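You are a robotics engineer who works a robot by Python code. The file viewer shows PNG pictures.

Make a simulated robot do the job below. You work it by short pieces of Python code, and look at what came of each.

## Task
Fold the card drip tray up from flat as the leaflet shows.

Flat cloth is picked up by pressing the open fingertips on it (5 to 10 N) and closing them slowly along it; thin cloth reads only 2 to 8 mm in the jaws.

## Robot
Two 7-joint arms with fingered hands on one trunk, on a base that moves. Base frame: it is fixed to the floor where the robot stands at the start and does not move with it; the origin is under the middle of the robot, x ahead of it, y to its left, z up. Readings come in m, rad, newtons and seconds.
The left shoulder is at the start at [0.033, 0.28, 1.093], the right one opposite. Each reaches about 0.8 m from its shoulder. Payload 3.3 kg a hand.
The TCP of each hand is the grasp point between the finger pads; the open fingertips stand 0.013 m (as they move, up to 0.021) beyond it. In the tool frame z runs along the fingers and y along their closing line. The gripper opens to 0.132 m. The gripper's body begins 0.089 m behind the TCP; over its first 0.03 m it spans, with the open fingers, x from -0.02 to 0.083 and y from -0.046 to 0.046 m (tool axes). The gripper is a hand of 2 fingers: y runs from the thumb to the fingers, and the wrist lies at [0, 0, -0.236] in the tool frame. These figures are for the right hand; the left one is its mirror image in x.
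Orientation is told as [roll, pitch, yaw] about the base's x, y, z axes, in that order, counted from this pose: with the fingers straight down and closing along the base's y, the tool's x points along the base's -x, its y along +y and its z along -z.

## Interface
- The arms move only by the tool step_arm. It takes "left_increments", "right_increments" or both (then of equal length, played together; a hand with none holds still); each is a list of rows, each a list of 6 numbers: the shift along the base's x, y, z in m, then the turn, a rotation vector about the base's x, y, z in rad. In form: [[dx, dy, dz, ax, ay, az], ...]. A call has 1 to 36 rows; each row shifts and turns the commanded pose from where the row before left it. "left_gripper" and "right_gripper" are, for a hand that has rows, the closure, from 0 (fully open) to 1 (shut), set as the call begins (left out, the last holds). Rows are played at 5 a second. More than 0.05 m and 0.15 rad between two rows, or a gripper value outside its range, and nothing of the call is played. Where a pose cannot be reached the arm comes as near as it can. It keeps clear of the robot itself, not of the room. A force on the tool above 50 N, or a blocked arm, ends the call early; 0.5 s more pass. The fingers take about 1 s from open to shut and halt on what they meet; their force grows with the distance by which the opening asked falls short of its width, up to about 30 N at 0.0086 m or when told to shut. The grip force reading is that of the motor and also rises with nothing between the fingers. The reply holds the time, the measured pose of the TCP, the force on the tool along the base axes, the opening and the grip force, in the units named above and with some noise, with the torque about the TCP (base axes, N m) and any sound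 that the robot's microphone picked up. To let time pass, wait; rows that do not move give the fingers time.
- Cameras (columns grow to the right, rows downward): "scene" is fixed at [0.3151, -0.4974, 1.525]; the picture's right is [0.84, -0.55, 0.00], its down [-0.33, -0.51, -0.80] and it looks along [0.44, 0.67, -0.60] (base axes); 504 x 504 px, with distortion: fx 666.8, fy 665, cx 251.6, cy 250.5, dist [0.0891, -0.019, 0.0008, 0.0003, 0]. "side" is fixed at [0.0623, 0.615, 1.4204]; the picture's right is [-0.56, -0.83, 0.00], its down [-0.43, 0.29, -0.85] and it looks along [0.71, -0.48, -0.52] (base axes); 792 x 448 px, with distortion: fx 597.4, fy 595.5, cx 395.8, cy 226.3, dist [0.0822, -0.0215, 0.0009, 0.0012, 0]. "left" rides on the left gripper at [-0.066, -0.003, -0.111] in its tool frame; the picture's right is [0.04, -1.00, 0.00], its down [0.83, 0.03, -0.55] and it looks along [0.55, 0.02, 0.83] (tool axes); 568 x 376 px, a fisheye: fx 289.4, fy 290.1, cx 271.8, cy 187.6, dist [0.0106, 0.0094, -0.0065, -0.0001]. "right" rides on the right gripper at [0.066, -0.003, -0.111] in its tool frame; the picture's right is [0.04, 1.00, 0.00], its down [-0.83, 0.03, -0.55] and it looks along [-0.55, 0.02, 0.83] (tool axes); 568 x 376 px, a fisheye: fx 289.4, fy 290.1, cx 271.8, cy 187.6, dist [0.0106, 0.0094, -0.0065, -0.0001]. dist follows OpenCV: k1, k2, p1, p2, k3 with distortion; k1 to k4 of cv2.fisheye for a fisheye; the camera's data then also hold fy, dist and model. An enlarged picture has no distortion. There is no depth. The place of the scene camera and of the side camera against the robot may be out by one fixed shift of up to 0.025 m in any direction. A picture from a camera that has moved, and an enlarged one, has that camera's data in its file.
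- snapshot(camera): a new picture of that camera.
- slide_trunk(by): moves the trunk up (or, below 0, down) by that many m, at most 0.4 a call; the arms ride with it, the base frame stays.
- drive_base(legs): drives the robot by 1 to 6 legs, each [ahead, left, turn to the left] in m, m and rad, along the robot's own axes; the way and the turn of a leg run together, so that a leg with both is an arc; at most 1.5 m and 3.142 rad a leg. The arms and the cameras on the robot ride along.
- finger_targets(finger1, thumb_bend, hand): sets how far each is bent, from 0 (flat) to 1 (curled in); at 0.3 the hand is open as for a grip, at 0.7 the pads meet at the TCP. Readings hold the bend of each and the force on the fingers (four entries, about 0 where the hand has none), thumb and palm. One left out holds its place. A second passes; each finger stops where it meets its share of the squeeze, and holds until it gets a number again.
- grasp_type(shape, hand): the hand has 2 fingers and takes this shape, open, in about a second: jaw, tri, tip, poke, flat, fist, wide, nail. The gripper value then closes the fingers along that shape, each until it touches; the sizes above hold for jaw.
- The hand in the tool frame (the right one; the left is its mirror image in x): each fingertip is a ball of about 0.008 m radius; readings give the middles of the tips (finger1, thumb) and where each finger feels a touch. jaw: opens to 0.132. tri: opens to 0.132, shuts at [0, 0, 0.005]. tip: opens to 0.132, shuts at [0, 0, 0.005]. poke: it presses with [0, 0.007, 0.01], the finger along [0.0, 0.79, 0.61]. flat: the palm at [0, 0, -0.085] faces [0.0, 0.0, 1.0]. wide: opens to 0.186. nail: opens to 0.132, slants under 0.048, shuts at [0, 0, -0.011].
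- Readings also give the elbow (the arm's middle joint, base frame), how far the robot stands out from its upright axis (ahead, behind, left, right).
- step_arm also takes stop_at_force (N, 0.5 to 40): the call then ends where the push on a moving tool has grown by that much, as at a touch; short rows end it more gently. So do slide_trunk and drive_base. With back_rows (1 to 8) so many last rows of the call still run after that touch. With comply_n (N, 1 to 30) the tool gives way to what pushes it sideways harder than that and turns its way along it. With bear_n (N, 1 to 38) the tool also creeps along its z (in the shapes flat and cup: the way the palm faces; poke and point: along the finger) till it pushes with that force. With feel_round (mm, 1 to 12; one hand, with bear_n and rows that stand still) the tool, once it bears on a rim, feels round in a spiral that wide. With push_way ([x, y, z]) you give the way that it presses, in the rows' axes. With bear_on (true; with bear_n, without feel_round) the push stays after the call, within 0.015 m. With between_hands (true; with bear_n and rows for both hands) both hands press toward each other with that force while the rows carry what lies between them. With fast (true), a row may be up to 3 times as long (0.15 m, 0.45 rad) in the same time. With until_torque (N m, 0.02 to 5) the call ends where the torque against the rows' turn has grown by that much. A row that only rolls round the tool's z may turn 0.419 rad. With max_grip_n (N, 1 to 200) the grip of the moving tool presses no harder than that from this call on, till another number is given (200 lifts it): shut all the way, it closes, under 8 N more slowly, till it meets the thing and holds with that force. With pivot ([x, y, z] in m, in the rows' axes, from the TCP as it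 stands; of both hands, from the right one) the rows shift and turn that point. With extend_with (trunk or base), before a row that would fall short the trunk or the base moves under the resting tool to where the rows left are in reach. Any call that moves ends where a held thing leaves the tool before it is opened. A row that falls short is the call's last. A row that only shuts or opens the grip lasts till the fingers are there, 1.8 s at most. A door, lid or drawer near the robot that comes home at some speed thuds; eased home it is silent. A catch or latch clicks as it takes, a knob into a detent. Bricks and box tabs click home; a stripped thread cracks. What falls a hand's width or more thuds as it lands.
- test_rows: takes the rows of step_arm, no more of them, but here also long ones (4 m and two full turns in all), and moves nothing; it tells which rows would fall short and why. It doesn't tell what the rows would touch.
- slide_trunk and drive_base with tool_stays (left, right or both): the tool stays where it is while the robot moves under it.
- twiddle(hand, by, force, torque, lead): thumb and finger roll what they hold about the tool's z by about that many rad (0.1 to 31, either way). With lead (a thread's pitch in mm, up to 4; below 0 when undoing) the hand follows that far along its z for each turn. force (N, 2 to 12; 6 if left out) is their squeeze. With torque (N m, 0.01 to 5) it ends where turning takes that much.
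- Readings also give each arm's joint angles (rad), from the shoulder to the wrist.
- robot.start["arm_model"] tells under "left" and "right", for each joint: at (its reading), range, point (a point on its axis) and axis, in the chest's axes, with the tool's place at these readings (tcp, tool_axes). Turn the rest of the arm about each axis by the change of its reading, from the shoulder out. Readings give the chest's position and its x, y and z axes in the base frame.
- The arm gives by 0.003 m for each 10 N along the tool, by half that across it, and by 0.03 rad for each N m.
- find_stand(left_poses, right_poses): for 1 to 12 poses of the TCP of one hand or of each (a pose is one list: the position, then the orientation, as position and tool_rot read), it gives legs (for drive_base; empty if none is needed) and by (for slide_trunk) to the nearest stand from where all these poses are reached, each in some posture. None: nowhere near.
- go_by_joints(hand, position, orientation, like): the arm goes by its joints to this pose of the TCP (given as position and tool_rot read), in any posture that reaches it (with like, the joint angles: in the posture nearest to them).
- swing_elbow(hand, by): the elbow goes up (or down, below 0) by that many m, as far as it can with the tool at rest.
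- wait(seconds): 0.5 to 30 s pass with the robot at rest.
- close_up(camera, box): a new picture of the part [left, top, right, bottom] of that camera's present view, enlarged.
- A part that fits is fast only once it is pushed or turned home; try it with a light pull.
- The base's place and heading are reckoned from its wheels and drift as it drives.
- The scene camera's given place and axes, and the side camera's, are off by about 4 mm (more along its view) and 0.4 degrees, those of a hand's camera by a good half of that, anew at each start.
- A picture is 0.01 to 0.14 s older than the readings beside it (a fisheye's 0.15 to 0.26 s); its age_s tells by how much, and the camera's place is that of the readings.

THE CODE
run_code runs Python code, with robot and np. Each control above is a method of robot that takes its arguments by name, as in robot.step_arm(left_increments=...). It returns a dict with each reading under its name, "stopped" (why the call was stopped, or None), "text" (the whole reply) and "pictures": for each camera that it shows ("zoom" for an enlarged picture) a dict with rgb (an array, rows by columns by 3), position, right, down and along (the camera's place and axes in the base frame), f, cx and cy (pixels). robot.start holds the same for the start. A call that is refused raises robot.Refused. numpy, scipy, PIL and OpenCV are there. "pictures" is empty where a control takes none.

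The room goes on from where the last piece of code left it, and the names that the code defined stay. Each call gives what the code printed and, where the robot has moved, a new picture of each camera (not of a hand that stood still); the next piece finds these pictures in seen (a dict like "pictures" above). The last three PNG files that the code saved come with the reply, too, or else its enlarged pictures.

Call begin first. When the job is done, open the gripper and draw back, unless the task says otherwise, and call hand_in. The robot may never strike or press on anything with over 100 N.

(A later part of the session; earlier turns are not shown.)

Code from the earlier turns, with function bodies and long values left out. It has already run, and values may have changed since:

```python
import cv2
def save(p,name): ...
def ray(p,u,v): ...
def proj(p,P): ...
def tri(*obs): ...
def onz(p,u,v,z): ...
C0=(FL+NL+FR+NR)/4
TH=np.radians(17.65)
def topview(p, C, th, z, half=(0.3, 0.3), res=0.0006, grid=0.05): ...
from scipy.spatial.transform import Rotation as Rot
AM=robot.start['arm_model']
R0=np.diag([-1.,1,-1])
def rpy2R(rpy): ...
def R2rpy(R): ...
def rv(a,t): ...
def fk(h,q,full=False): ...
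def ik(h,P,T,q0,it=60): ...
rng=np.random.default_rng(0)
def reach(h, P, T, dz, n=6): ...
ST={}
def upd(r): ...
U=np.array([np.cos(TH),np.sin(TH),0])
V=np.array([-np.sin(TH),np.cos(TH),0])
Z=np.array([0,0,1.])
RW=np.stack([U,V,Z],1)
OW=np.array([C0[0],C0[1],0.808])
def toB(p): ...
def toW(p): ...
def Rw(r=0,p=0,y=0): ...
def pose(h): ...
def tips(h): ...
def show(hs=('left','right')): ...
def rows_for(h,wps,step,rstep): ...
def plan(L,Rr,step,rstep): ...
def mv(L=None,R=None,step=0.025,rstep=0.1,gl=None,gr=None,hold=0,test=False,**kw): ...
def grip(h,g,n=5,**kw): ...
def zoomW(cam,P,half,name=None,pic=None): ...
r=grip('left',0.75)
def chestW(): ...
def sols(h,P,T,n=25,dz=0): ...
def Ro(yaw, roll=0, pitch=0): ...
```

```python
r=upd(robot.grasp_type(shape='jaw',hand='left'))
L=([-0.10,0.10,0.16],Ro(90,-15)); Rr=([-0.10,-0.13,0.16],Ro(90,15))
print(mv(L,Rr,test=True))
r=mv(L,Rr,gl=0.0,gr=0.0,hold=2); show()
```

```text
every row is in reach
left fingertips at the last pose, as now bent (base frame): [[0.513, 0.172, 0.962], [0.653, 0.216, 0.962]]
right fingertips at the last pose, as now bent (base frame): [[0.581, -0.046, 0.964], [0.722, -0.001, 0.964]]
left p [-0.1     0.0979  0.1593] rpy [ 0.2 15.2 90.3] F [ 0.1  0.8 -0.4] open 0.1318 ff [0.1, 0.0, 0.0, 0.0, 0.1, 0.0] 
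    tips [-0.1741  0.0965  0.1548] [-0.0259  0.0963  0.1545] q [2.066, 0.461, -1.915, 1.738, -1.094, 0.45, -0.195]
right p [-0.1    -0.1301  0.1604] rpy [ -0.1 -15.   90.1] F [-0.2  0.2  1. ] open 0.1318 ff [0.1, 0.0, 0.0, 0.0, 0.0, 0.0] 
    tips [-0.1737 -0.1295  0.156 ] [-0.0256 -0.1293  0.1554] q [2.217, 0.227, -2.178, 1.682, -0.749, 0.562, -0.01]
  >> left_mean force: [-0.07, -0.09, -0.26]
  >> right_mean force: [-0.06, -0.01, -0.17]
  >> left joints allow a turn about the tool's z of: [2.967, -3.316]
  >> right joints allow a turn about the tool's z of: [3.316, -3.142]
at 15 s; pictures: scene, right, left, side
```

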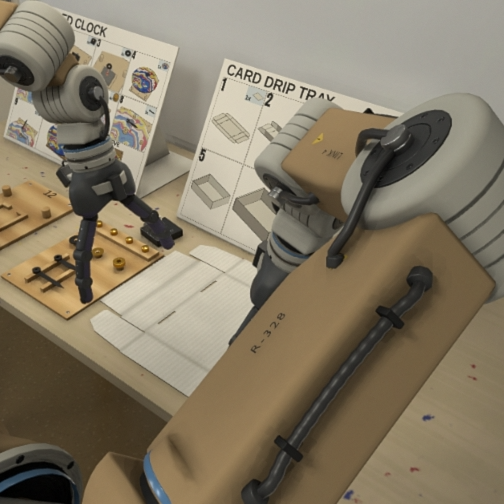

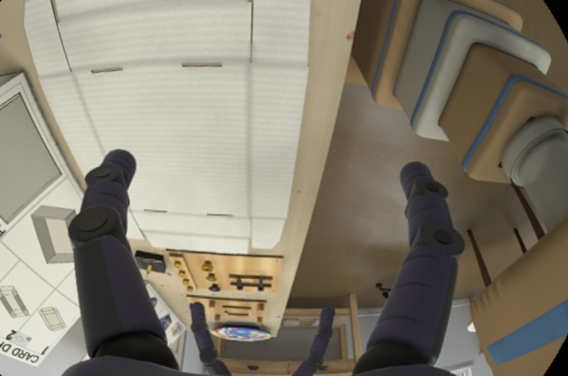

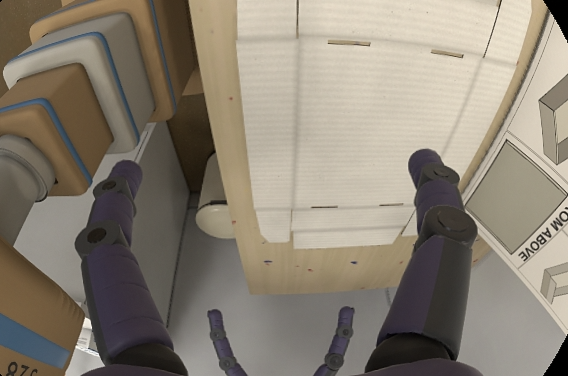

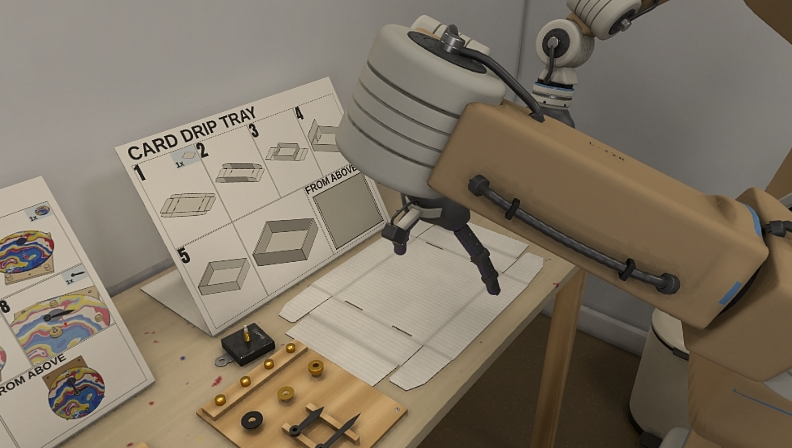

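```python
zl=robot.close_up(camera='left',box=[230,0,530,260])['pictures']['zoom']; save(zl,'a.png')
zr=robot.close_up(camera='right',box=[30,0,330,260])['pictures']['zoom']; save(zr,'b.png')
a=topview(zl,C0,TH,0.808,half=(0.2,0.27),res=0.0006); b=topview(zr,C0,TH,0.808,half=(0.2,0.27),res=0.0006)
save(np.vstack([a,b]),'c.png')
```

```text
at 15 s; pictures: a.png, b.png, c.png
```

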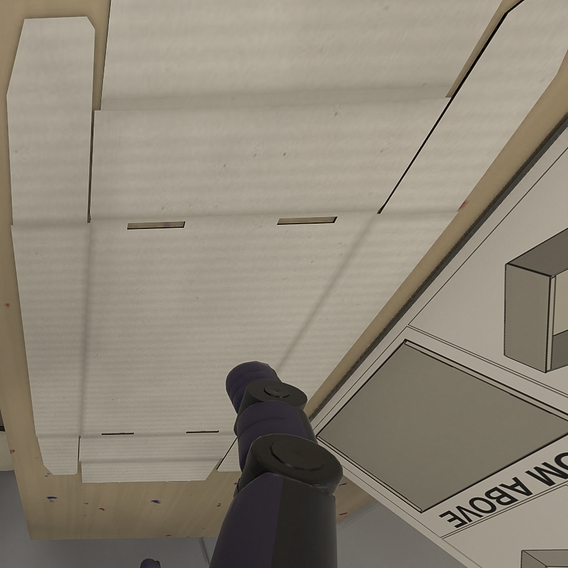

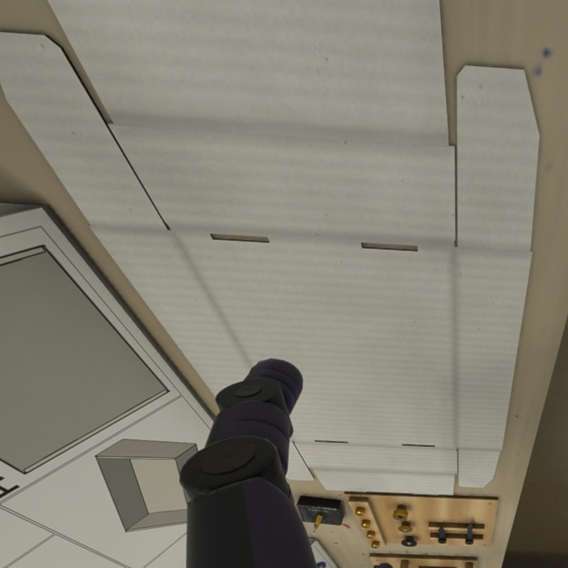

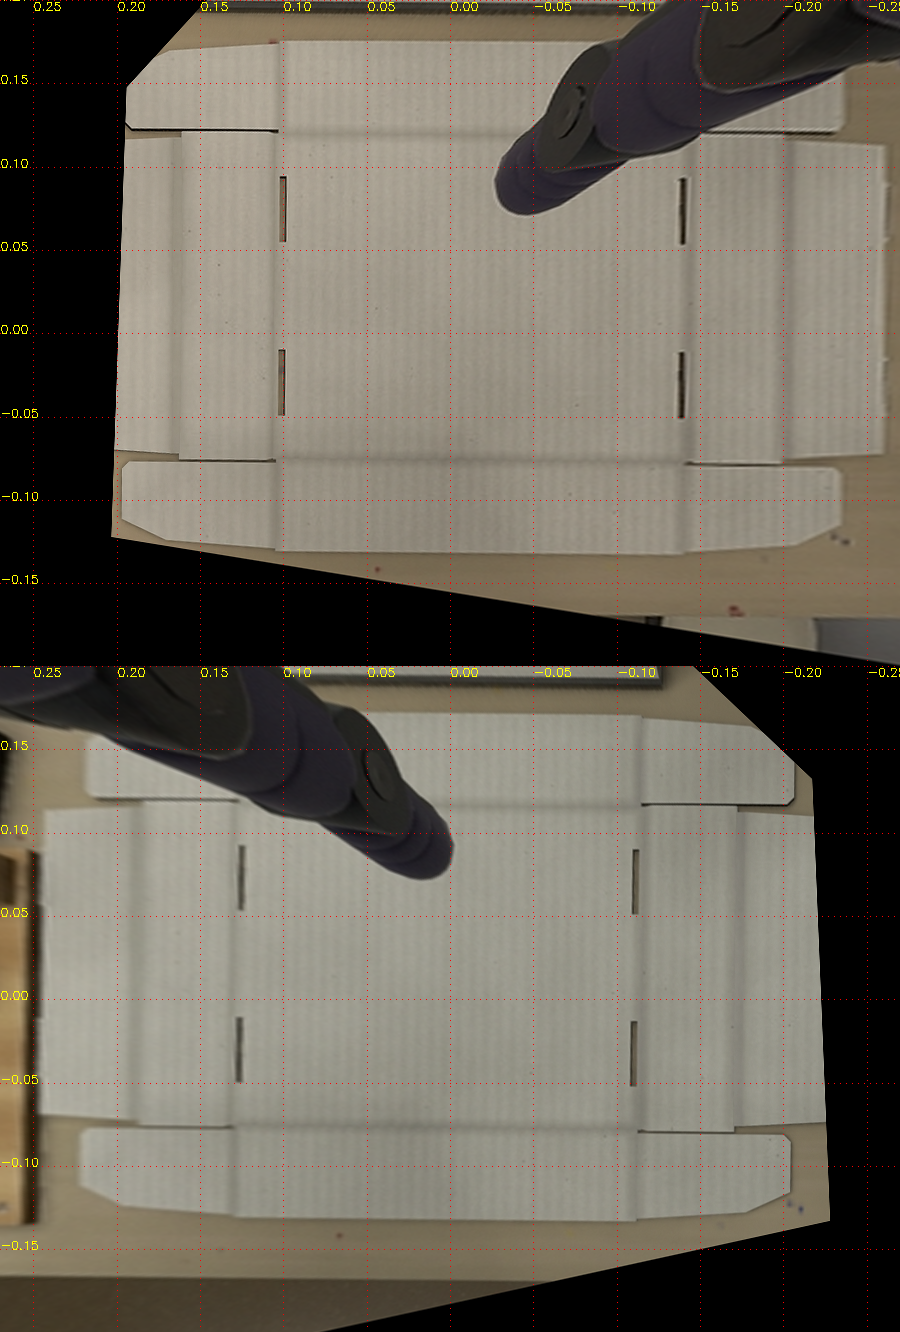

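```python
def tv2B(c,r,half,res,z=0.808,C=C0,th=TH):
    u=half[0]-r*res;v=half[1]-c*res
    return np.r_[C[:2]+u*np.array([np.cos(th),np.sin(th)])+v*np.array([-np.sin(th),np.cos(th)]),z]
H_=666
pl=[(283,177),(283,241),(282,350),(282,415),(683,179),(683,244),(682,352),(682,418)]
pr=[(242,846),(241,910),(239,1018),(239,1082),(636,850),(635,914),(634,1022),(633,1086)]
X=[]
for a,b in zip(pl,pr):
    A=tv2B(a[0],a[1],(0.2,0.27),0.0006);B=tv2B(b[0],b[1]-H_,(0.2,0.27),0.0006)
    x,e=tri((zl,*proj(zl,A)[0]),(zr,*proj(zr,B)[0]));X.append(toW(x));print(toW(x),np.round(e,4))
X=np.array(X);print(X.mean(0))
d=X[:4].mean(0)-X[4:].mean(0);print(np.degrees(np.arctan2(-d[0],d[1])),np.linalg.norm(d))
```

```text
[0.0821 0.1057 0.0142] [0.0007 0.0007]
[0.0457 0.1058 0.0145] [0.0007 0.0007]
[-0.0157  0.1063  0.0147] [0.0005 0.0005]
[-0.0521  0.1063  0.0146] [0.0003 0.0003]
[ 0.0794 -0.1182  0.0155] [0.0011 0.0011]
[ 0.0429 -0.1179  0.0159] [0.001 0.001]
[-0.0178 -0.1174  0.016 ] [0.0011 0.0011]
[-0.0544 -0.1172  0.0164] [0.0006 0.0006]
[ 0.0138 -0.0058  0.0152]
-0.6313582280878575 0.22371571532965903
at 15 s; pictures: none, as the robot has not moved
```

```python
OWold=OW.copy();RWold=RW.copy()
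OW=toB([0.0138,-0.0058,0.015]);TH2=TH-np.radians(0.63)
U=np.array([np.cos(TH2),np.sin(TH2),0]);V=np.array([-np.sin(TH2),np.cos(TH2),0]);RW=np.stack([U,V,Z],1)
def tv(p,z=0.0,c=(0,0),half=(0.2,0.27),res=0.0006,grid=0.05):
    return topview(p,toB([c[0],c[1],0]),TH2,OW[2]+z,half,res,grid)
L=([-0.05,0.14,0.14],Ro(90,-15)); Rr=([0.0,-0.06,0.035],Ro(90,15))
print(mv(L,Rr,test=True))
r=mv(L,Rr,hold=2); show()
r=mv(R=([0,-0.06,0.0],None),step=0.002,stop_at_force=2); show(['right'])
r=upd(robot.wait(seconds=0.5)); show(['right'])
```

```text
every row is in reach
left fingertips at the last pose, as now bent (base frame): [[0.563, 0.227, 0.957], [0.704, 0.27, 0.958]]
right fingertips at the last pose, as now bent (base frame): [[0.669, 0.051, 0.854], [0.811, 0.094, 0.854]]
left p [-0.0503  0.1403  0.1382] rpy [ 0.  14.8 89.5] F [-0.3  0.3  0.1] open 0.1318 ff [0.0, 0.0, 0.0, 0.0, 0.0, 0.0] 
    tips [-0.1244  0.1399  0.1335] [0.0238 0.1377 0.1336] q [2.035, 0.384, -2.053, 1.37, -1.094, 0.586, -0.508]
right p [ 0.0009 -0.0596  0.0356] rpy [  0.3 -14.7  90. ] F [-0.5  0.4 -0.4] open 0.1318 ff [0.0, 0.0, 0.0, 0.1, 0.0, 0.0] 
    tips [-0.0728 -0.0589  0.0316] [ 0.0753 -0.059   0.0301] q [1.7, -0.297, -2.489, 0.55, -0.663, 0.929, -0.244]
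  >> left_mean force: [-0.21, 0.33, -0.01]
  >> right_mean force: [0.15, 0.21, -0.02]
  >> left joints allow a turn about the tool's z of: [2.793, -3.665]
  >> right joints allow a turn about the tool's z of: [0.175, -2.793]
right p [-0.001  -0.0615  0.0116] rpy [  0.3 -14.6  90. ] F [0.1 0.4 0.6] open 0.1319 ff [0.3, 0.0, 0.0, 0.0, 0.4, 0.0] 
    tips [-0.0748 -0.0609  0.0076] [ 0.0734 -0.0598  0.0063] q [1.682, -0.286, -2.546, 0.585, -0.552, 0.909, -0.159]
STOPPED stopped in row 14 (right hand): the force on the tool changed by as much as was asked; the commanded pose now lies on the row's line, as far along as the tool got
  >> right_touch: [-, [0.0014, -0.0749, 0.0125]]
  >> right joints allow a turn about the tool's z of: [0.349, -2.793]
  >> stopped in row 14 (right hand): the force on the tool changed by as much as was asked; the commanded pose now lies on the row's line, as far along as the tool got
right p [-0.001  -0.061   0.0118] rpy [  0.3 -14.6  90. ] F [-0.7  0.4  0.8] open 0.1319 ff [0.0, 0.1, 0.1, 0.0, 0.3, 0.1] 
    tips [-0.0747 -0.0604  0.0078] [ 0.0735 -0.0593  0.0065] q [1.681, -0.29, -2.55, 0.578, -0.55, 0.915, -0.155]
  >> left_mean force: [0.23, 0.15, -0.17]
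  >> right_mean force: [-0.33, 0.12, 0.36]
  >> right_touch: [-, [0.0019, -0.0747, 0.0122]]
at 22 s; pictures: scene, right, left, side
```

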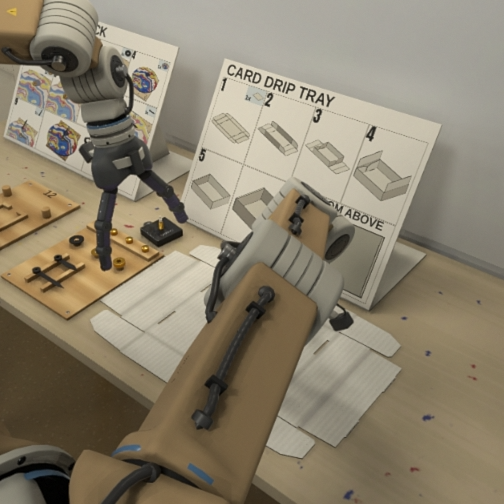

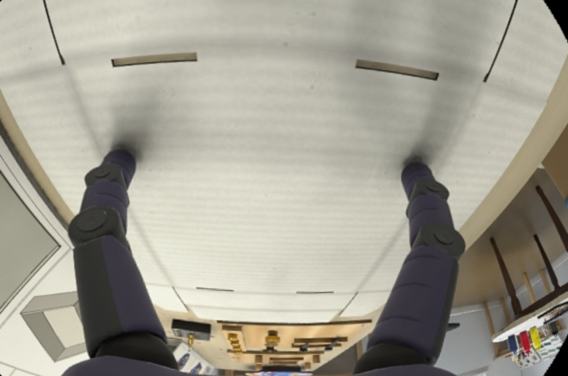

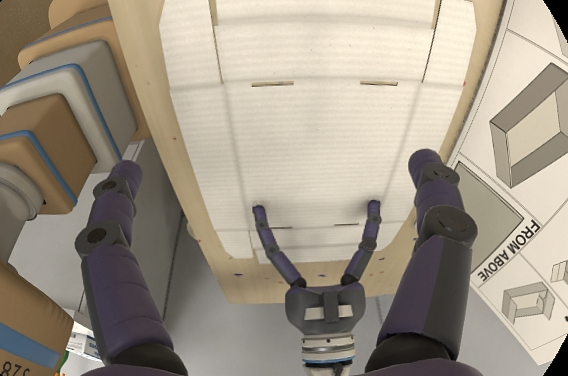

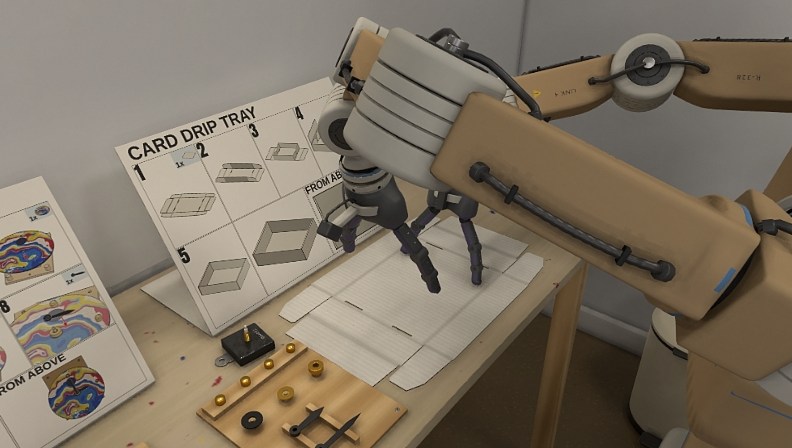

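```python
r=mv(R=(pose('right')[0],None),hold=4,bear_n=4); show(['right'])
p=pose('right')[0]
r=mv(R=(p+[-0.065,-0.04,0],None),step=0.006,bear_n=4,hold=2); show(['right'])
save(tv(r['pictures']['left'] if 'left' in r['pictures'] else robot.snapshot(camera='left')['pictures']['left'],z=-0.0015,c=(-0.05,-0.05)),'a.png')
```

```text
right p [-0.0001 -0.0607  0.0109] rpy [  0.2 -14.7  90. ] F [ 0.4 -0.2  4.8] open 0.1318 ff [2.1, 0.0, 0.0, 0.0, 1.9, 0.0] 
    tips [-0.0738 -0.06    0.0068] [ 0.0744 -0.059   0.0058] q [1.676, -0.293, -2.555, 0.567, -0.546, 0.918, -0.154]
  >> left_mean force: [-0.05, 0.25, 0.03]
  >> right_mean force: [-0.16, -1.03, 3.7]
  >> right_touch: [[0.0035, 0.0778, 0.0118], [0.0029, -0.0777, 0.0111]]
  >> right joints allow a turn about the tool's z of: [0.175, -2.793]
right p [-0.067  -0.0999  0.0099] rpy [ -0.2 -14.7  90.1] F [1.1 0.7 4.9] open 0.1309 ff [1.4, 0.0, 0.0, 0.0, 2.7, 0.1] 
    tips [-0.1439 -0.0993  0.0057] [ 0.0093 -0.0991  0.006 ] q [1.859, 0.035, -2.304, 1.316, -0.634, 0.457, -0.126]
  >> left_mean force: [0.2, -0.18, -0.11]
  >> right_mean force: [0.84, 0.76, 4.01]
  >> right_touch: [[0.0026, 0.0782, 0.0096], [0.0041, -0.0803, 0.0104]]
  >> right joints allow a turn about the tool's z of: [3.665, -2.967]
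at 27 s; pictures: scene, right, side, a.png
```

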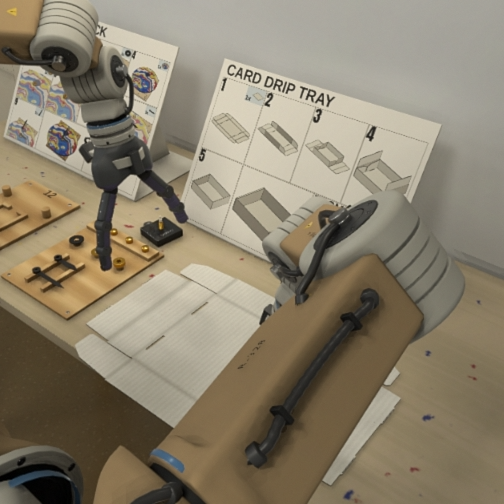

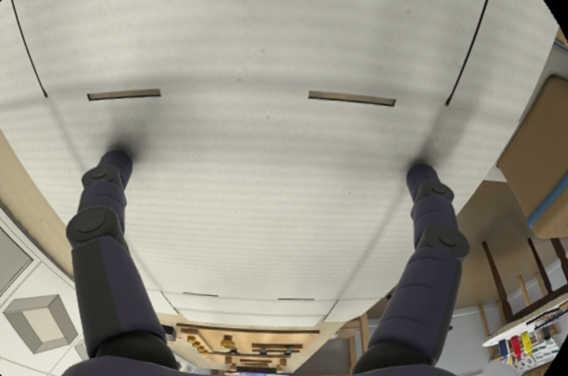

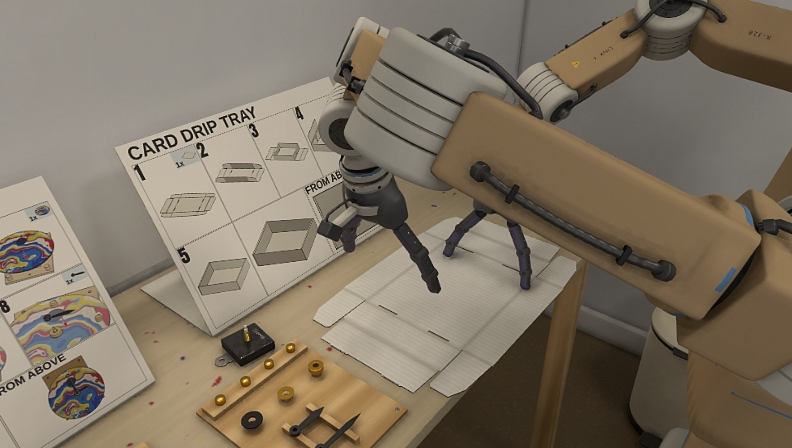

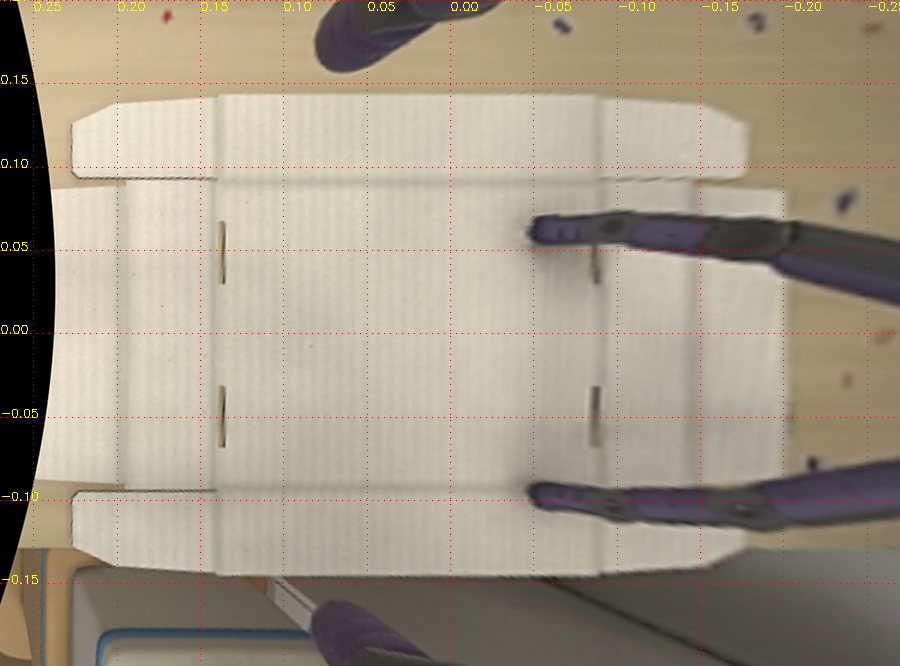

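```python
cB=np.array([-0.051,-0.025,-0.002])
p=pose('right')[0]
r=mv(R=(p+[0,0,0.025],None))
r=mv(R=([cB[0]+0.025,cB[1]-0.075,0.03],Ro(90,25)),gr=0.6,hold=3); show(['right'])
print(ST['right_fingertips'])
r=mv(R=([cB[0]+0.025,cB[1]-0.075,0.0],None),step=0.003,stop_at_force=2)
r=mv(R=(None,None),hold=5,bear_n=9,bear_on=True); show(['right'])
upd(robot.grasp_type(shape='nail',hand='left')); grip('left',0.66); print(ST['left_fingertips'],ST['left_opening'])
def at(h,i,P,R,tp=None):
    t=np.array(ST[h+'_fingertips'][i] if tp is None else tp);return (np.array(P,float)-R@t,R)
RL=Ro(90,-15,-30)
w=[at('left',0,[-0.215,cB[1]+0.025,0.08],RL),at('left',0,[-0.215,cB[1]+0.025,0.02],RL)]
print(mv(L=w,test=True))
r=mv(L=w,hold=2);show()
```

```text
right p [-0.0256 -0.0995  0.0294] rpy [ -0.2 -25.5  90. ] F [-0.1 -0.1 -0.3] open 0.0639 ff [0.1, 0.0, 0.0, 0.0, 0.1, 0.0] 
    tips [-0.0628 -0.0975  0.0252] [ 0.017  -0.0974  0.0252] q [1.78, 0.126, -2.229, 1.127, -0.578, 0.592, -0.286]
  >> left_mean force: [0.04, -0.17, 0.05]
  >> right_mean force: [0.23, 0.01, 0.1]
  >> right joints allow a turn about the tool's z of: [4.189, -2.967]
[[0.0, 0.0372, 0.0045], [-0.0001, -0.0426, 0.0048]]
right p [-0.0258 -0.0991  0.0132] rpy [  0.1 -25.5  90. ] F [-0.7 -1.6  9.7] open 0.0533 ff [7.1, 0.0, 0.1, 0.0, 1.6, 0.1] 
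    tips [-0.0609 -0.0971  0.0091] [ 0.0088 -0.0976  0.0085] q [1.74, 0.11, -2.239, 1.086, -0.565, 0.595, -0.304]
  >> left_mean force: [-0.16, 0.09, 0.0]
  >> right_mean force: [-0.2, -2.7, 7.54]
  >> right_still pressing with: 9
  >> right_touch: [[0.0046, 0.0355, 0.014], [0.0052, -0.0389, 0.0143]]
  >> right joints allow a turn about the tool's z of: [4.363, -2.967]
[[0.0001, 0.0305, -0.0108], [-0.0003, -0.0313, -0.0109]] 0.0427
every row is in reach
left fingertips at the last pose, as now bent (base frame): [[0.52, 0.066, 0.844], [0.57, 0.082, 0.874]]
left p [-0.1825 -0.0045  0.0266] rpy [-31.1  12.8  82.5] F [ 1.  -0.1 -0.3] open 0.0428 ff [0.0, 0.0, 0.1, 0.0, 0.1, 0.0] 
    tips [-0.2141 -0.0019  0.0203] [-0.1607 -0.0014  0.0514] q [1.813, -0.063, -2.046, 2.197, -1.147, -0.679, 0.585]
right p [-0.026  -0.0991  0.0134] rpy [  0.1 -25.6  90. ] F [-1.  -1.8  7.5] open 0.0529 ff [7.0, 0.0, 0.1, 0.0, 1.3, 0.1] 
    tips [-0.0597 -0.0967  0.0088] [ 0.0089 -0.0967  0.0089] q [1.735, 0.108, -2.239, 1.08, -0.564, 0.595, -0.304]
  >> left_mean force: [0.17, -0.24, 0.06]
  >> right_mean force: [-0.51, -1.2, 9.17]
  >> right_still pressing with: 9
  >> right_touch: [[0.0049, 0.0351, 0.0146], [0.0048, -0.0392, 0.0146]]
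  >> left joints allow a turn about the tool's z of: [3.665, -2.443]
at 41 s; pictures: scene, right, left, side
```

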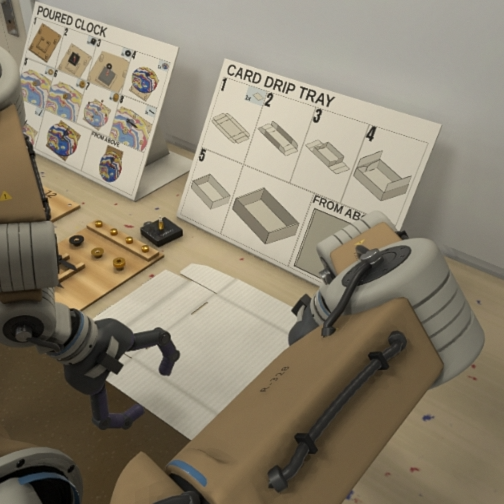

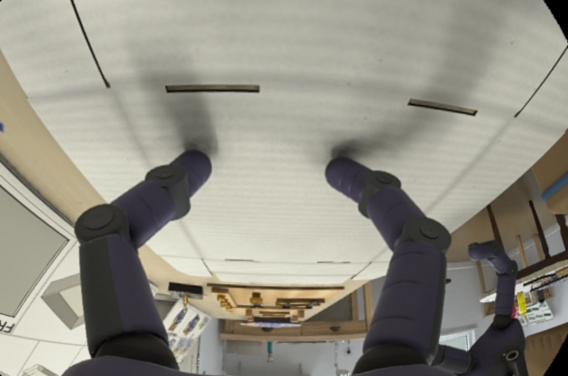

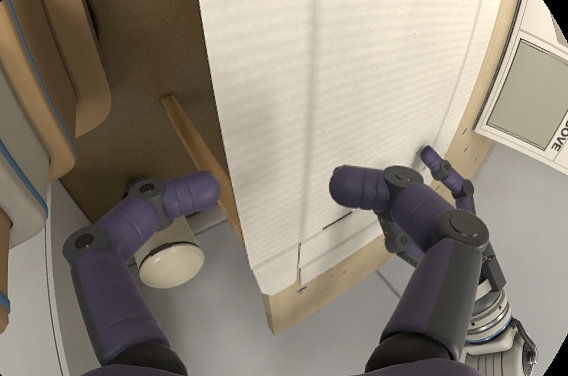

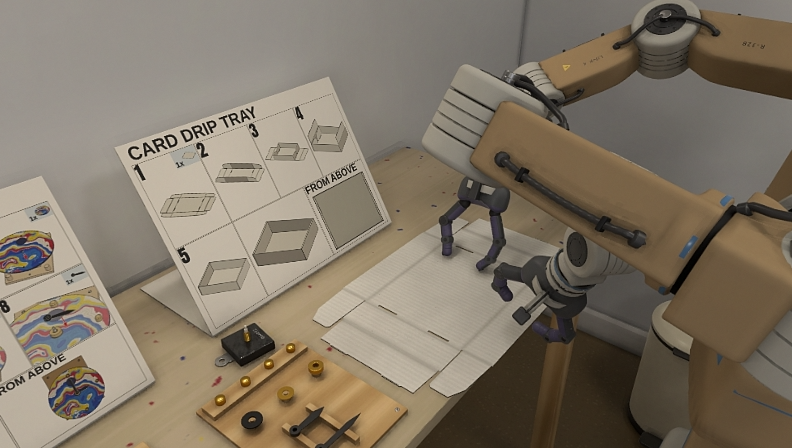

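```python
A_,B_=0.092,0.116;HW=0.052;HE=0.0535;TOPW=0.005;LIP=0.0515;EL=0.087
class TR: c=np.array([-0.051,-0.025,-0.002]); yaw=0.0
def T2W(p): return TR.c+rv(Z,np.radians(TR.yaw))@np.array(p,float)
def W2T(p): return rv(Z,np.radians(TR.yaw)).T@(np.array(p,float)-TR.c)
def wallpt(su,phi,r,v,off=0):
    f=np.radians(phi);return np.array([su*(A_+r*np.cos(f)+off*np.sin(f)),v,r*np.sin(f)-off*np.cos(f)])
def earpt(su,sv,phi,psi,r,l,off=0):
    f=np.radians(phi);s=np.radians(psi)
    nout=np.array([su*np.sin(f),0,-np.cos(f)]);e=np.array([0,sv,0.])
    return wallpt(su,phi,r,sv*0.114)+l*(np.cos(s)*e-np.sin(s)*nout)+off*(np.sin(s)*e+np.cos(s)*nout)
def endpt(sv,phi,r,u,off=0):
    f=np.radians(phi);return np.array([u,sv*(B_+r*np.cos(f)+off*np.sin(f)),r*np.sin(f)-off*np.cos(f)])
def lippt(sv,phi,chi,r,u,off=0):
    g=np.radians(phi+chi/2);f=np.radians(phi+chi)
    return endpt(sv,phi,HE,u)+TOPW*np.array([0,sv*np.cos(g),np.sin(g)])+np.array([0,sv*(r*np.cos(f)+off*np.sin(f)),r*np.sin(f)-off*np.cos(f)])
ANG=dict(N=0,F=0,NL=0,NR=0,FL=0,FR=0,L=0,R=0,Ll=0,Rl=0)
def model(a):
    P=[[(A_,B_,0),(A_,-B_,0),(-A_,-B_,0),(-A_,B_,0)]]
    for su,k in((-1,'N'),(1,'F')):
        P.append([wallpt(su,a[k],r,v) for r,v in((0,.114),(HW,.114),(HW,-.114),(0,-.114))])
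        for sv,j in((1,'L'),(-1,'R')):
            P.append([earpt(su,sv,a[k],a[k+j],r,l) for r,l in((.002,0),(.002,.084),(.005,.087),(.034,.087),(.046,.062),(.05,0))])
    for sv,j in((1,'L'),(-1,'R')):
        P.append([endpt(sv,a[j],r,u) for r,u in((0,A_),(HE,A_),(HE,-A_),(0,-A_))])
        P.append([lippt(sv,a[j],a[j+'l'],r,u) for r,u in((0,.089),(LIP,.0865),(LIP,-.0865),(0,-.089))])
        for su in(1,-1):P.append([(su*.031,sv*.1105,0),(su*.067,sv*.1105,0),(su*.067,sv*.1135,0),(su*.031,sv*.1135,0)])
    return [np.array([T2W(p) for p in poly]) for poly in P]
def overlay(p,a=None,scale=1.6,pts=()):
    a={**ANG,**(a or {})}
    im=cv2.resize(p['rgb'],None,fx=scale,fy=scale,interpolation=cv2.INTER_CUBIC)
    for poly in model(a):
        for i in range(len(poly)):
            n=max(2,int(np.linalg.norm(poly[i]-poly[i-1])/0.004))
            Q=np.array([toB(x) for x in np.linspace(poly[i-1],poly[i],n)])
            ok=(Q-p['position'])@p['along']>0.01
            if ok.any():
                for u,v in proj(p,Q[ok]): 
                    if abs(u)<3000 and abs(v)<3000: cv2.circle(im,(int((u+.5)*scale),int((v+.5)*scale)),1,(255,0,0),-1)
    for x in pts:
        u,v=proj(p,toB(x))[0];cv2.circle(im,(int((u+.5)*scale),int((v+.5)*scale)),3,(0,255,0),-1)
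    return im
def snap(c): return robot.snapshot(camera=c)['pictures'][c]
def both(a=None,name='a.png',scale=1.6):
    global PL,PR
    PL,PR=snap('left'),snap('right')
    save(np.vstack([overlay(PL,a,scale,tips('left')+tips('right')),overlay(PR,a,scale,tips('left')+tips('right'))]),name)
both()
```

```text
at 41 s; pictures: a.png
```

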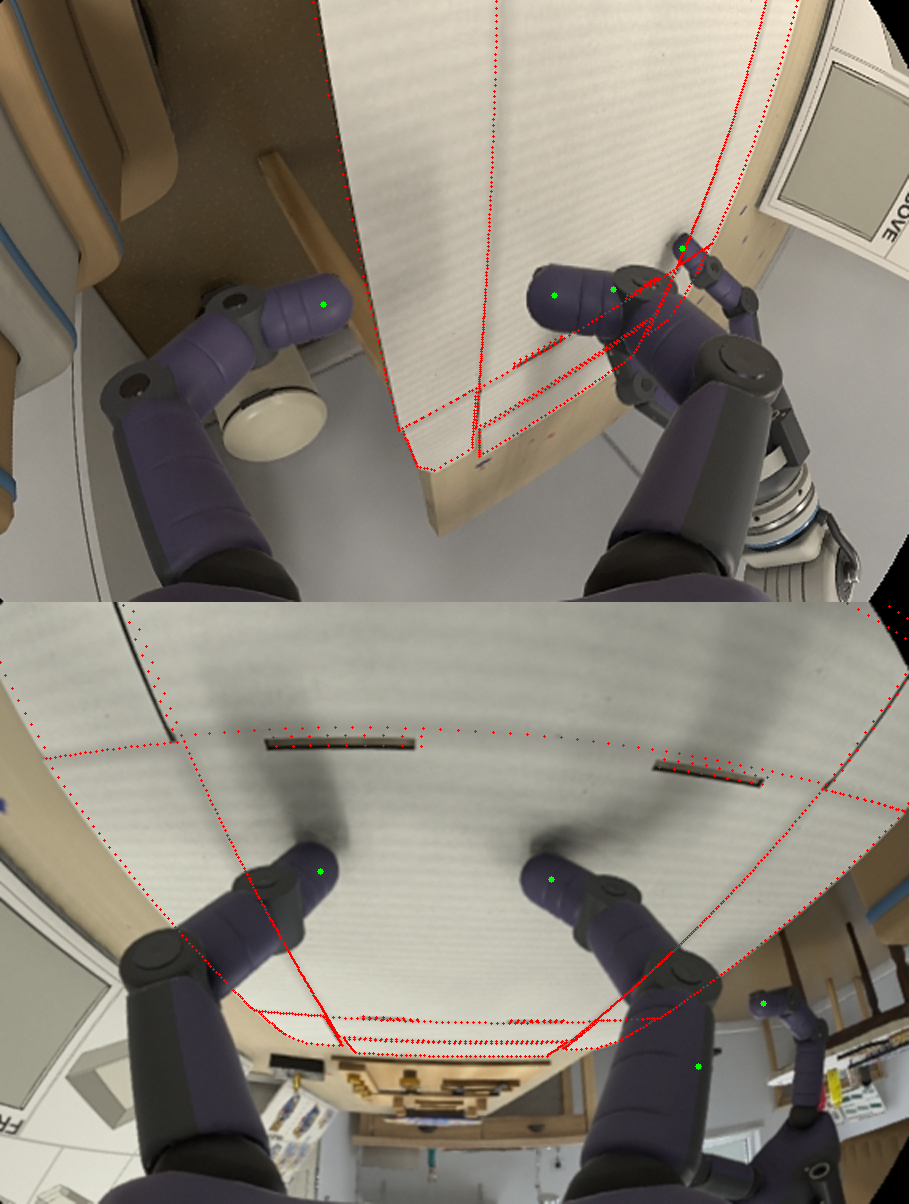

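```python
vL=0.025
w=[at('left',0,T2W([-0.164,vL,-0.012]),RL),at('left',0,T2W([-0.141,vL,-0.012]),RL)]
r=mv(L=w,step=0.008,stop_at_force=4);show(['left'])
def arcN(phis,rho=0.046,off=0.0095):
    return [at('left',0,T2W(wallpt(-1,f,rho,vL,off)),RL) for f in phis]
r=mv(L=arcN([5,10,15,20]),step=0.006,hold=3);show()
r=mv(L=arcN([25,30,35,40,45,50]),step=0.006,hold=3);show()
both(dict(N=50))
```

```text
left p [-0.1598 -0.0012 -0.0095] rpy [-30.7  13.1  82.6] F [ 0.1 -0.4  0.6] open 0.0428 ff [0.0, 0.1, 0.0, 0.0, 0.0, 0.0] 
    tips [-0.1915  0.0014 -0.0156] [-0.1379  0.002   0.0151] q [1.735, 0.005, -2.112, 2.08, -0.99, -0.716, 0.351]
  >> right_still pressing with: 9
  >> right_touch: [[0.0045, 0.034, 0.014], -]
  >> left joints allow a turn about the tool's z of: [2.618, -2.793]
left p [-0.1581 -0.0032  0.0113] rpy [-31.   13.1  82.1] F [ 0.2 -0.3 -2.4] open 0.0438 ff [3.0, 0.0, 0.0, 0.0, 0.0, 0.1] 
    tips [-0.1899 -0.0007  0.0055] [-0.1362 -0.0002  0.036 ] q [1.785, 0.016, -2.072, 2.112, -1.021, -0.672, 0.372]
right p [-0.0256 -0.0991  0.0136] rpy [  0.1 -25.7  89.8] F [ 0.3 -0.9  9.6] open 0.0526 ff [7.9, 0.0, 0.0, 0.0, 1.3, 0.1] 
    tips [-0.0611 -0.0967  0.0099] [ 0.0096 -0.0977  0.009 ] q [1.751, 0.113, -2.234, 1.093, -0.571, 0.597, -0.3]
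  >> left_mean force: [0.17, 0.1, -2.85]
  >> left_touch: [[0.0012, 0.0277, -0.0151], -]
  >> right_mean force: [-0.15, -1.16, 9.3]
  >> right_still pressing with: 9
  >> right_touch: [[0.0056, 0.0352, 0.0138], [0.0043, -0.0383, 0.014]]
  >> left joints allow a turn about the tool's z of: [3.316, -2.793]
left p [-0.149  -0.0023  0.0337] rpy [-31.   13.1  82.4] F [-1.3  0.5 -3.4] open 0.0431 ff [3.3, 0.1, 0.1, 0.0, 0.0, 0.0] 
    tips [-0.1805  0.0005  0.0283] [-0.1271  0.001   0.0584] q [1.841, 0.038, -2.03, 2.119, -1.042, -0.607, 0.375]
right p [-0.0242 -0.0981  0.0151] rpy [  0.2 -25.7  89.8] F [0.8 0.4 9.5] open 0.0524 ff [9.6, 0.0, 0.0, 0.0, 0.4, 0.0] 
    tips [-0.0586 -0.0958  0.0115] [ 0.011  -0.0967  0.0105] q [1.752, 0.115, -2.232, 1.094, -0.572, 0.599, -0.298]
  >> left_mean force: [-0.89, -0.01, -3.93]
  >> left_touch: [[0.0007, 0.025, -0.0133], -]
  >> right_mean force: [0.35, 0.08, 10.03]
  >> right_still pressing with: 9
  >> right_touch: [[0.0054, 0.0334, 0.0148], [0.0046, -0.0393, 0.0139]]
  >> left joints allow a turn about the tool's z of: [3.491, -2.618]
at 47 s; pictures: scene, left, side, a.png
```

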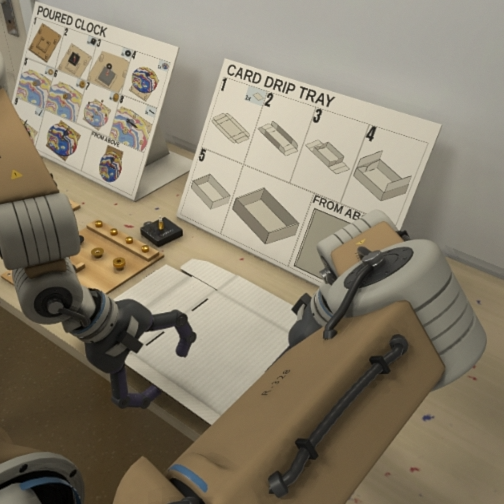

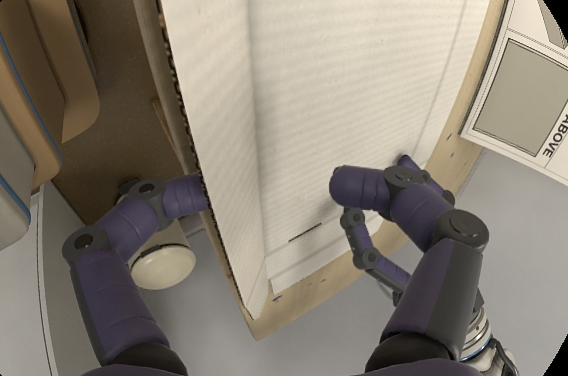

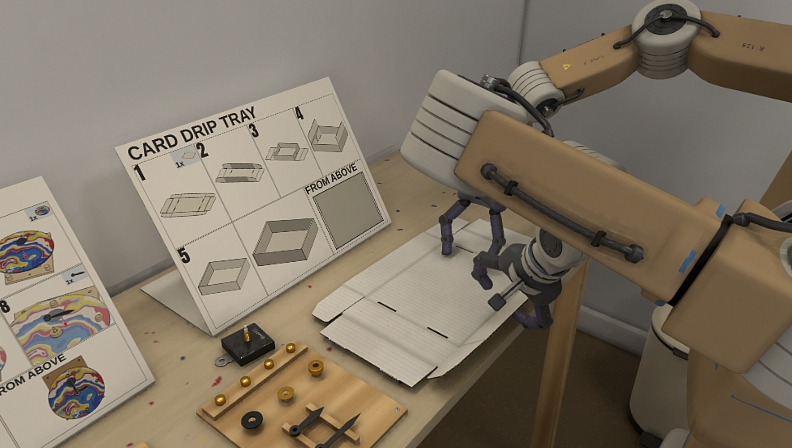

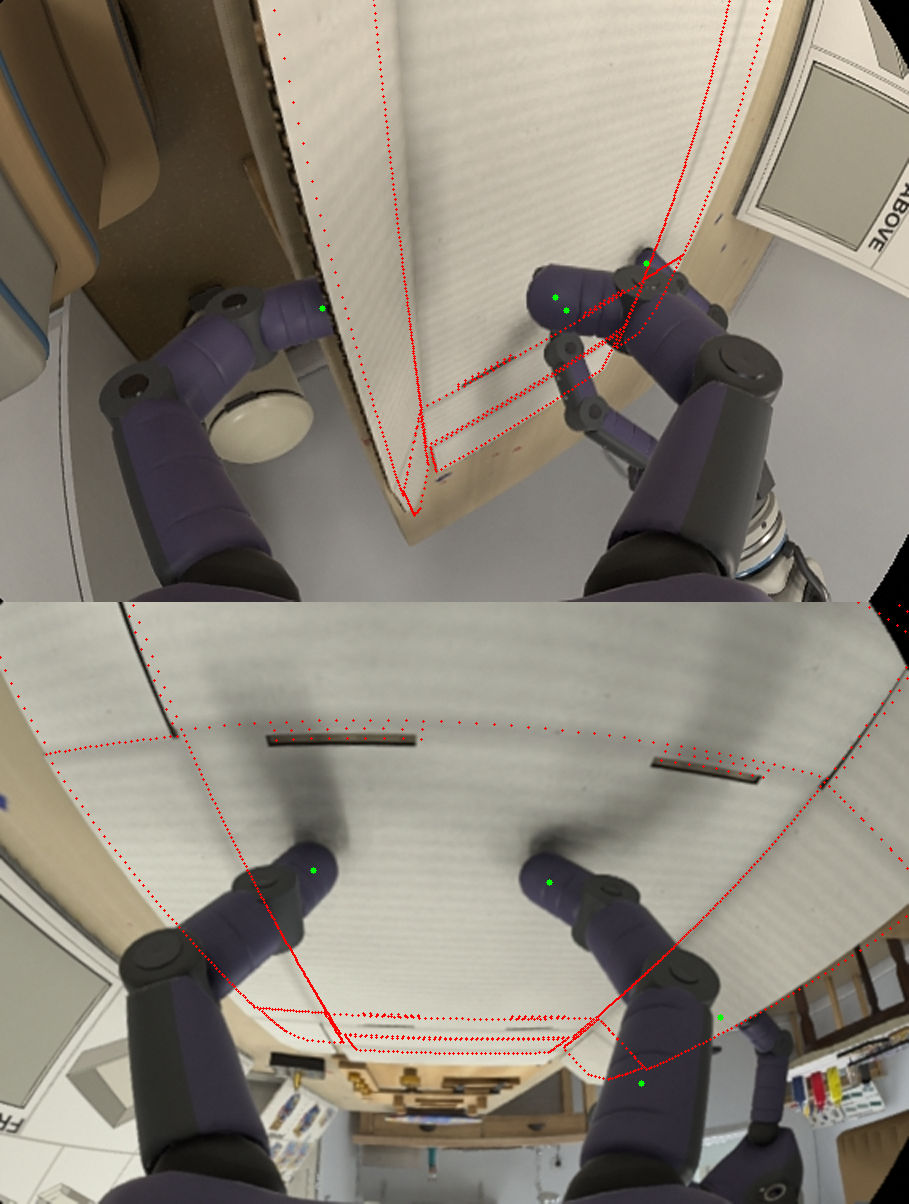

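```python
for f in (40,30,20,10,0):
    r=mv(L=arcN([f]),step=0.006,hold=3); print(f,ST['left_finger forces'][0],tips('left')[0], ST['right_finger forces'])
r=mv(L=at('left',0,T2W([-0.175,vL,-0.008]),RL),step=0.008)
r=mv(L=at('left',0,T2W([-0.175,vL,0.03]),RL),step=0.01,hold=2)
both(dict(N=10))
```

```text
40 1.9 [-0.1817 -0.0001  0.0205] [7.0, 0.0, 0.0, 0.0, 3.0, 0.0]
30 0.6 [-0.1884 -0.0011  0.0126] [10.1, 0.0, 0.1, 0.0, 0.2, 0.0]
20 0.0 [-0.1908  0.0004  0.0055] [10.0, 0.0, 0.0, 0.1, 0.4, 0.0]
10 0.0 [-0.1906 -0.     -0.0044] [8.2, 0.0, 0.0, 0.0, 0.1, 0.0]
0 0.0 [-0.1893 -0.0001 -0.0113] [9.4, 0.1, 0.0, 0.0, 0.9, 0.0]
at 56 s; pictures: scene, left, side, a.png
```

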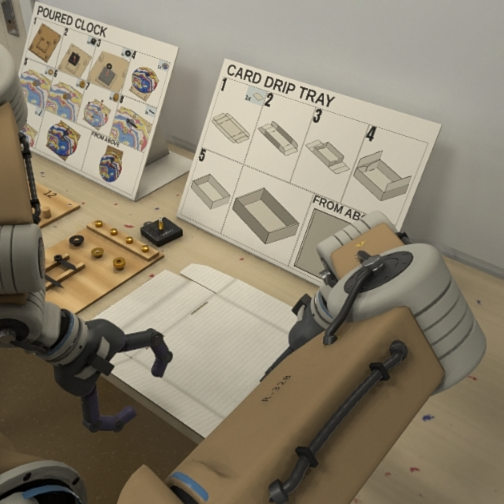

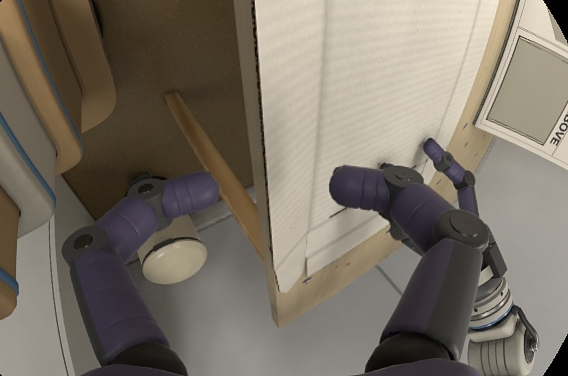

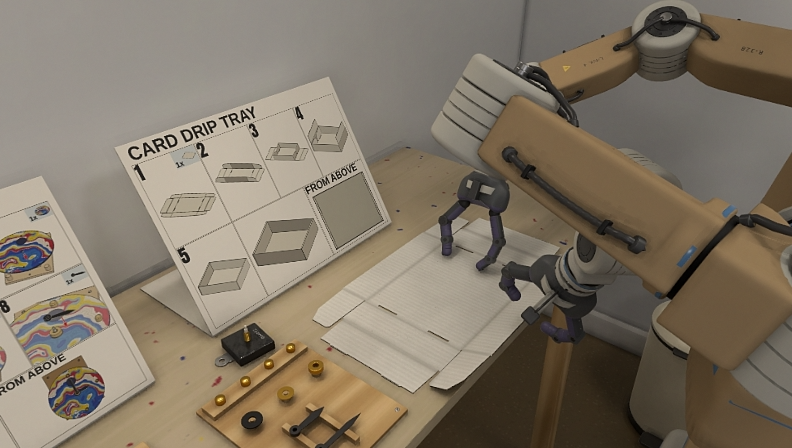

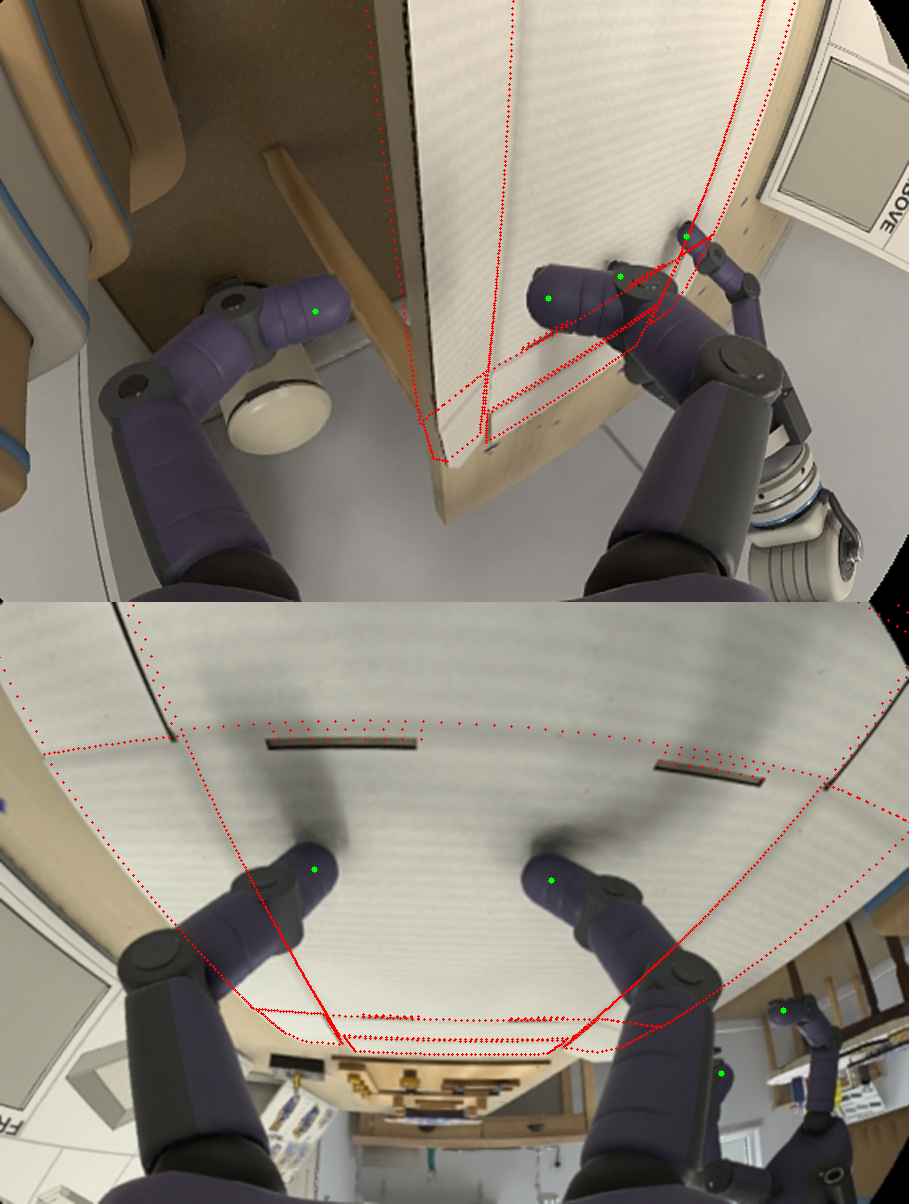

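```python
def hold(h,P,R,n=9,g=None,zs=0.03,on=True):
    p,_=pose(h)
    k={'left':'L','right':'R'}[h]
    kw={('gl' if h=='left' else 'gr'):g} if g is not None else {}
    if p[2]<zs: mv(**{k:([p[0],p[1],zs],None)},step=0.012)
    mv(**{k:([P[0],P[1],max(zs,pose(h)[0][2])],R)},**kw)
    mv(**{k:([P[0],P[1],0.02],R)},hold=2)
    mv(**{k:([P[0],P[1],-0.002],R)},step=0.003,stop_at_force=2)
    return mv(**{k:(None,None)},hold=5,bear_n=n,bear_on=on)
hold('right',T2W([0.02,-0.035,0]),Ro(90,25),n=11); show(['right'])
vL=-0.008
r=mv(L=[at('left',0,T2W([-0.165,vL,0.03]),RL),at('left',0,T2W([-0.165,vL,0.004]),RL)]+arcN([20]),step=0.01)
for seg in([30,40,50,60],[70,80,90],[100,110,115]):
    r=mv(L=arcN(seg,rho=0.043),step=0.005,hold=3);show()
both(dict(N=115))
```

```text
right p [-0.0296 -0.0606  0.0137] rpy [  0.1 -25.1  89.8] F [-0.7 -2.2 11.1] open 0.0532 ff [8.1, 0.0, 0.1, 0.1, 3.3, 0.0] 
    tips [-0.0638 -0.0582  0.0088] [ 0.005  -0.0594  0.009 ] q [1.749, 0.009, -2.201, 1.031, -0.613, 0.592, -0.253]
  >> left_mean force: [-0.1, -0.02, 0.27]
  >> right_mean force: [-0.12, -2.58, 9.5]
  >> right_still pressing with: 11
  >> right_touch: [[0.0054, 0.0353, 0.0147], [0.0052, -0.0375, 0.0143]]
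  >> right joints allow a turn about the tool's z of: [4.538, -2.967]
left p [-0.1403 -0.0361  0.0343] rpy [-31.2  13.1  82.2] F [-1.4 -0.4 -3.4] open 0.0434 ff [3.4, 0.0, 0.1, 0.1, 0.0, 0.0] 
    tips [-0.1712 -0.0334  0.0281] [-0.1185 -0.0329  0.0591] q [1.84, -0.04, -1.974, 2.005, -1.07, -0.541, 0.361]
right p [-0.0285 -0.0588  0.0138] rpy [  0.3 -25.1  89.7] F [-1.3 -2.1 10.4] open 0.0524 ff [7.7, 0.0, 0.0, 0.0, 3.2, 0.1] 
    tips [-0.0624 -0.0561  0.0089] [ 0.0064 -0.0571  0.01  ] q [1.749, 0.007, -2.201, 1.03, -0.613, 0.597, -0.253]
  >> left_mean force: [-1.42, 0.18, -3.36]
  >> left_touch: [[0.0002, 0.0234, -0.0126], -]
  >> right_mean force: [0.04, -1.62, 10.93]
  >> right_still pressing with: 11
  >> right_touch: [[0.005, 0.0336, 0.0139], [0.0047, -0.0388, 0.0141]]
  >> left joints allow a turn about the tool's z of: [2.793, -2.793]
left p [-0.1217 -0.0341  0.0472] rpy [-30.6  12.7  82.4] F [-2.7  0.4 -1.6] open 0.0428 ff [2.9, 0.0, 0.0, 0.0, 0.0, 0.0] 
    tips [-0.1527 -0.0315  0.0413] [-0.0997 -0.0312  0.0718] q [1.874, -0.009, -1.965, 1.95, -1.033, -0.466, 0.278]
right p [-0.0286 -0.0579  0.0141] rpy [  0.5 -25.1  89.8] F [ 1.4 -0.8 10.3] open 0.0524 ff [8.4, 0.0, 0.0, 0.0, 1.8, 0.0] 
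    tips [-0.0624 -0.0553  0.0093] [ 0.0061 -0.0558  0.0093] q [1.744, 0.002, -2.204, 1.016, -0.611, 0.606, -0.255]
  >> left_mean force: [-3.07, -0.87, -1.67]
  >> left_touch: [[-0.003, 0.0265, -0.0033], -]
  >> right_mean force: [0.74, -1.88, 12.19]
  >> right_still pressing with: 11
  >> right_touch: [[0.005, 0.0341, 0.0136], [0.0052, -0.0395, 0.0147]]
  >> left joints allow a turn about the tool's z of: [2.967, -2.793]
left p [-0.1009 -0.0362  0.0477] rpy [-31.   13.   82.3] F [-3.   0.2  0.8] open 0.0428 ff [2.4, 0.0, 0.1, 0.1, 0.1, 0.0] 
    tips [-0.1318 -0.0335  0.0416] [-0.0791 -0.0331  0.0724] q [1.861, 0.012, -1.97, 1.88, -0.99, -0.445, 0.185]
right p [-0.0287 -0.0578  0.014 ] rpy [  0.  -25.2  89.9] F [ 1.2 -0.9 13.1] open 0.0528 ff [9.3, 0.0, 0.0, 0.0, 3.3, 0.0] 
    tips [-0.0625 -0.0551  0.0089] [ 0.006  -0.0557  0.0095] q [1.745, 0.007, -2.199, 1.028, -0.611, 0.592, -0.255]
  >> left_mean force: [-2.72, -0.5, 0.09]
  >> left_touch: [[-0.0049, 0.026, -0.003], -]
  >> right_mean force: [0.99, -1.17, 11.25]
  >> right_still pressing with: 11
  >> right_touch: [[0.0045, 0.0332, 0.0145], [0.0053, -0.0384, 0.013]]
  >> left joints allow a turn about the tool's z of: [2.793, -2.967]
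at 71 s; pictures: scene, right, left, side, a.png
```

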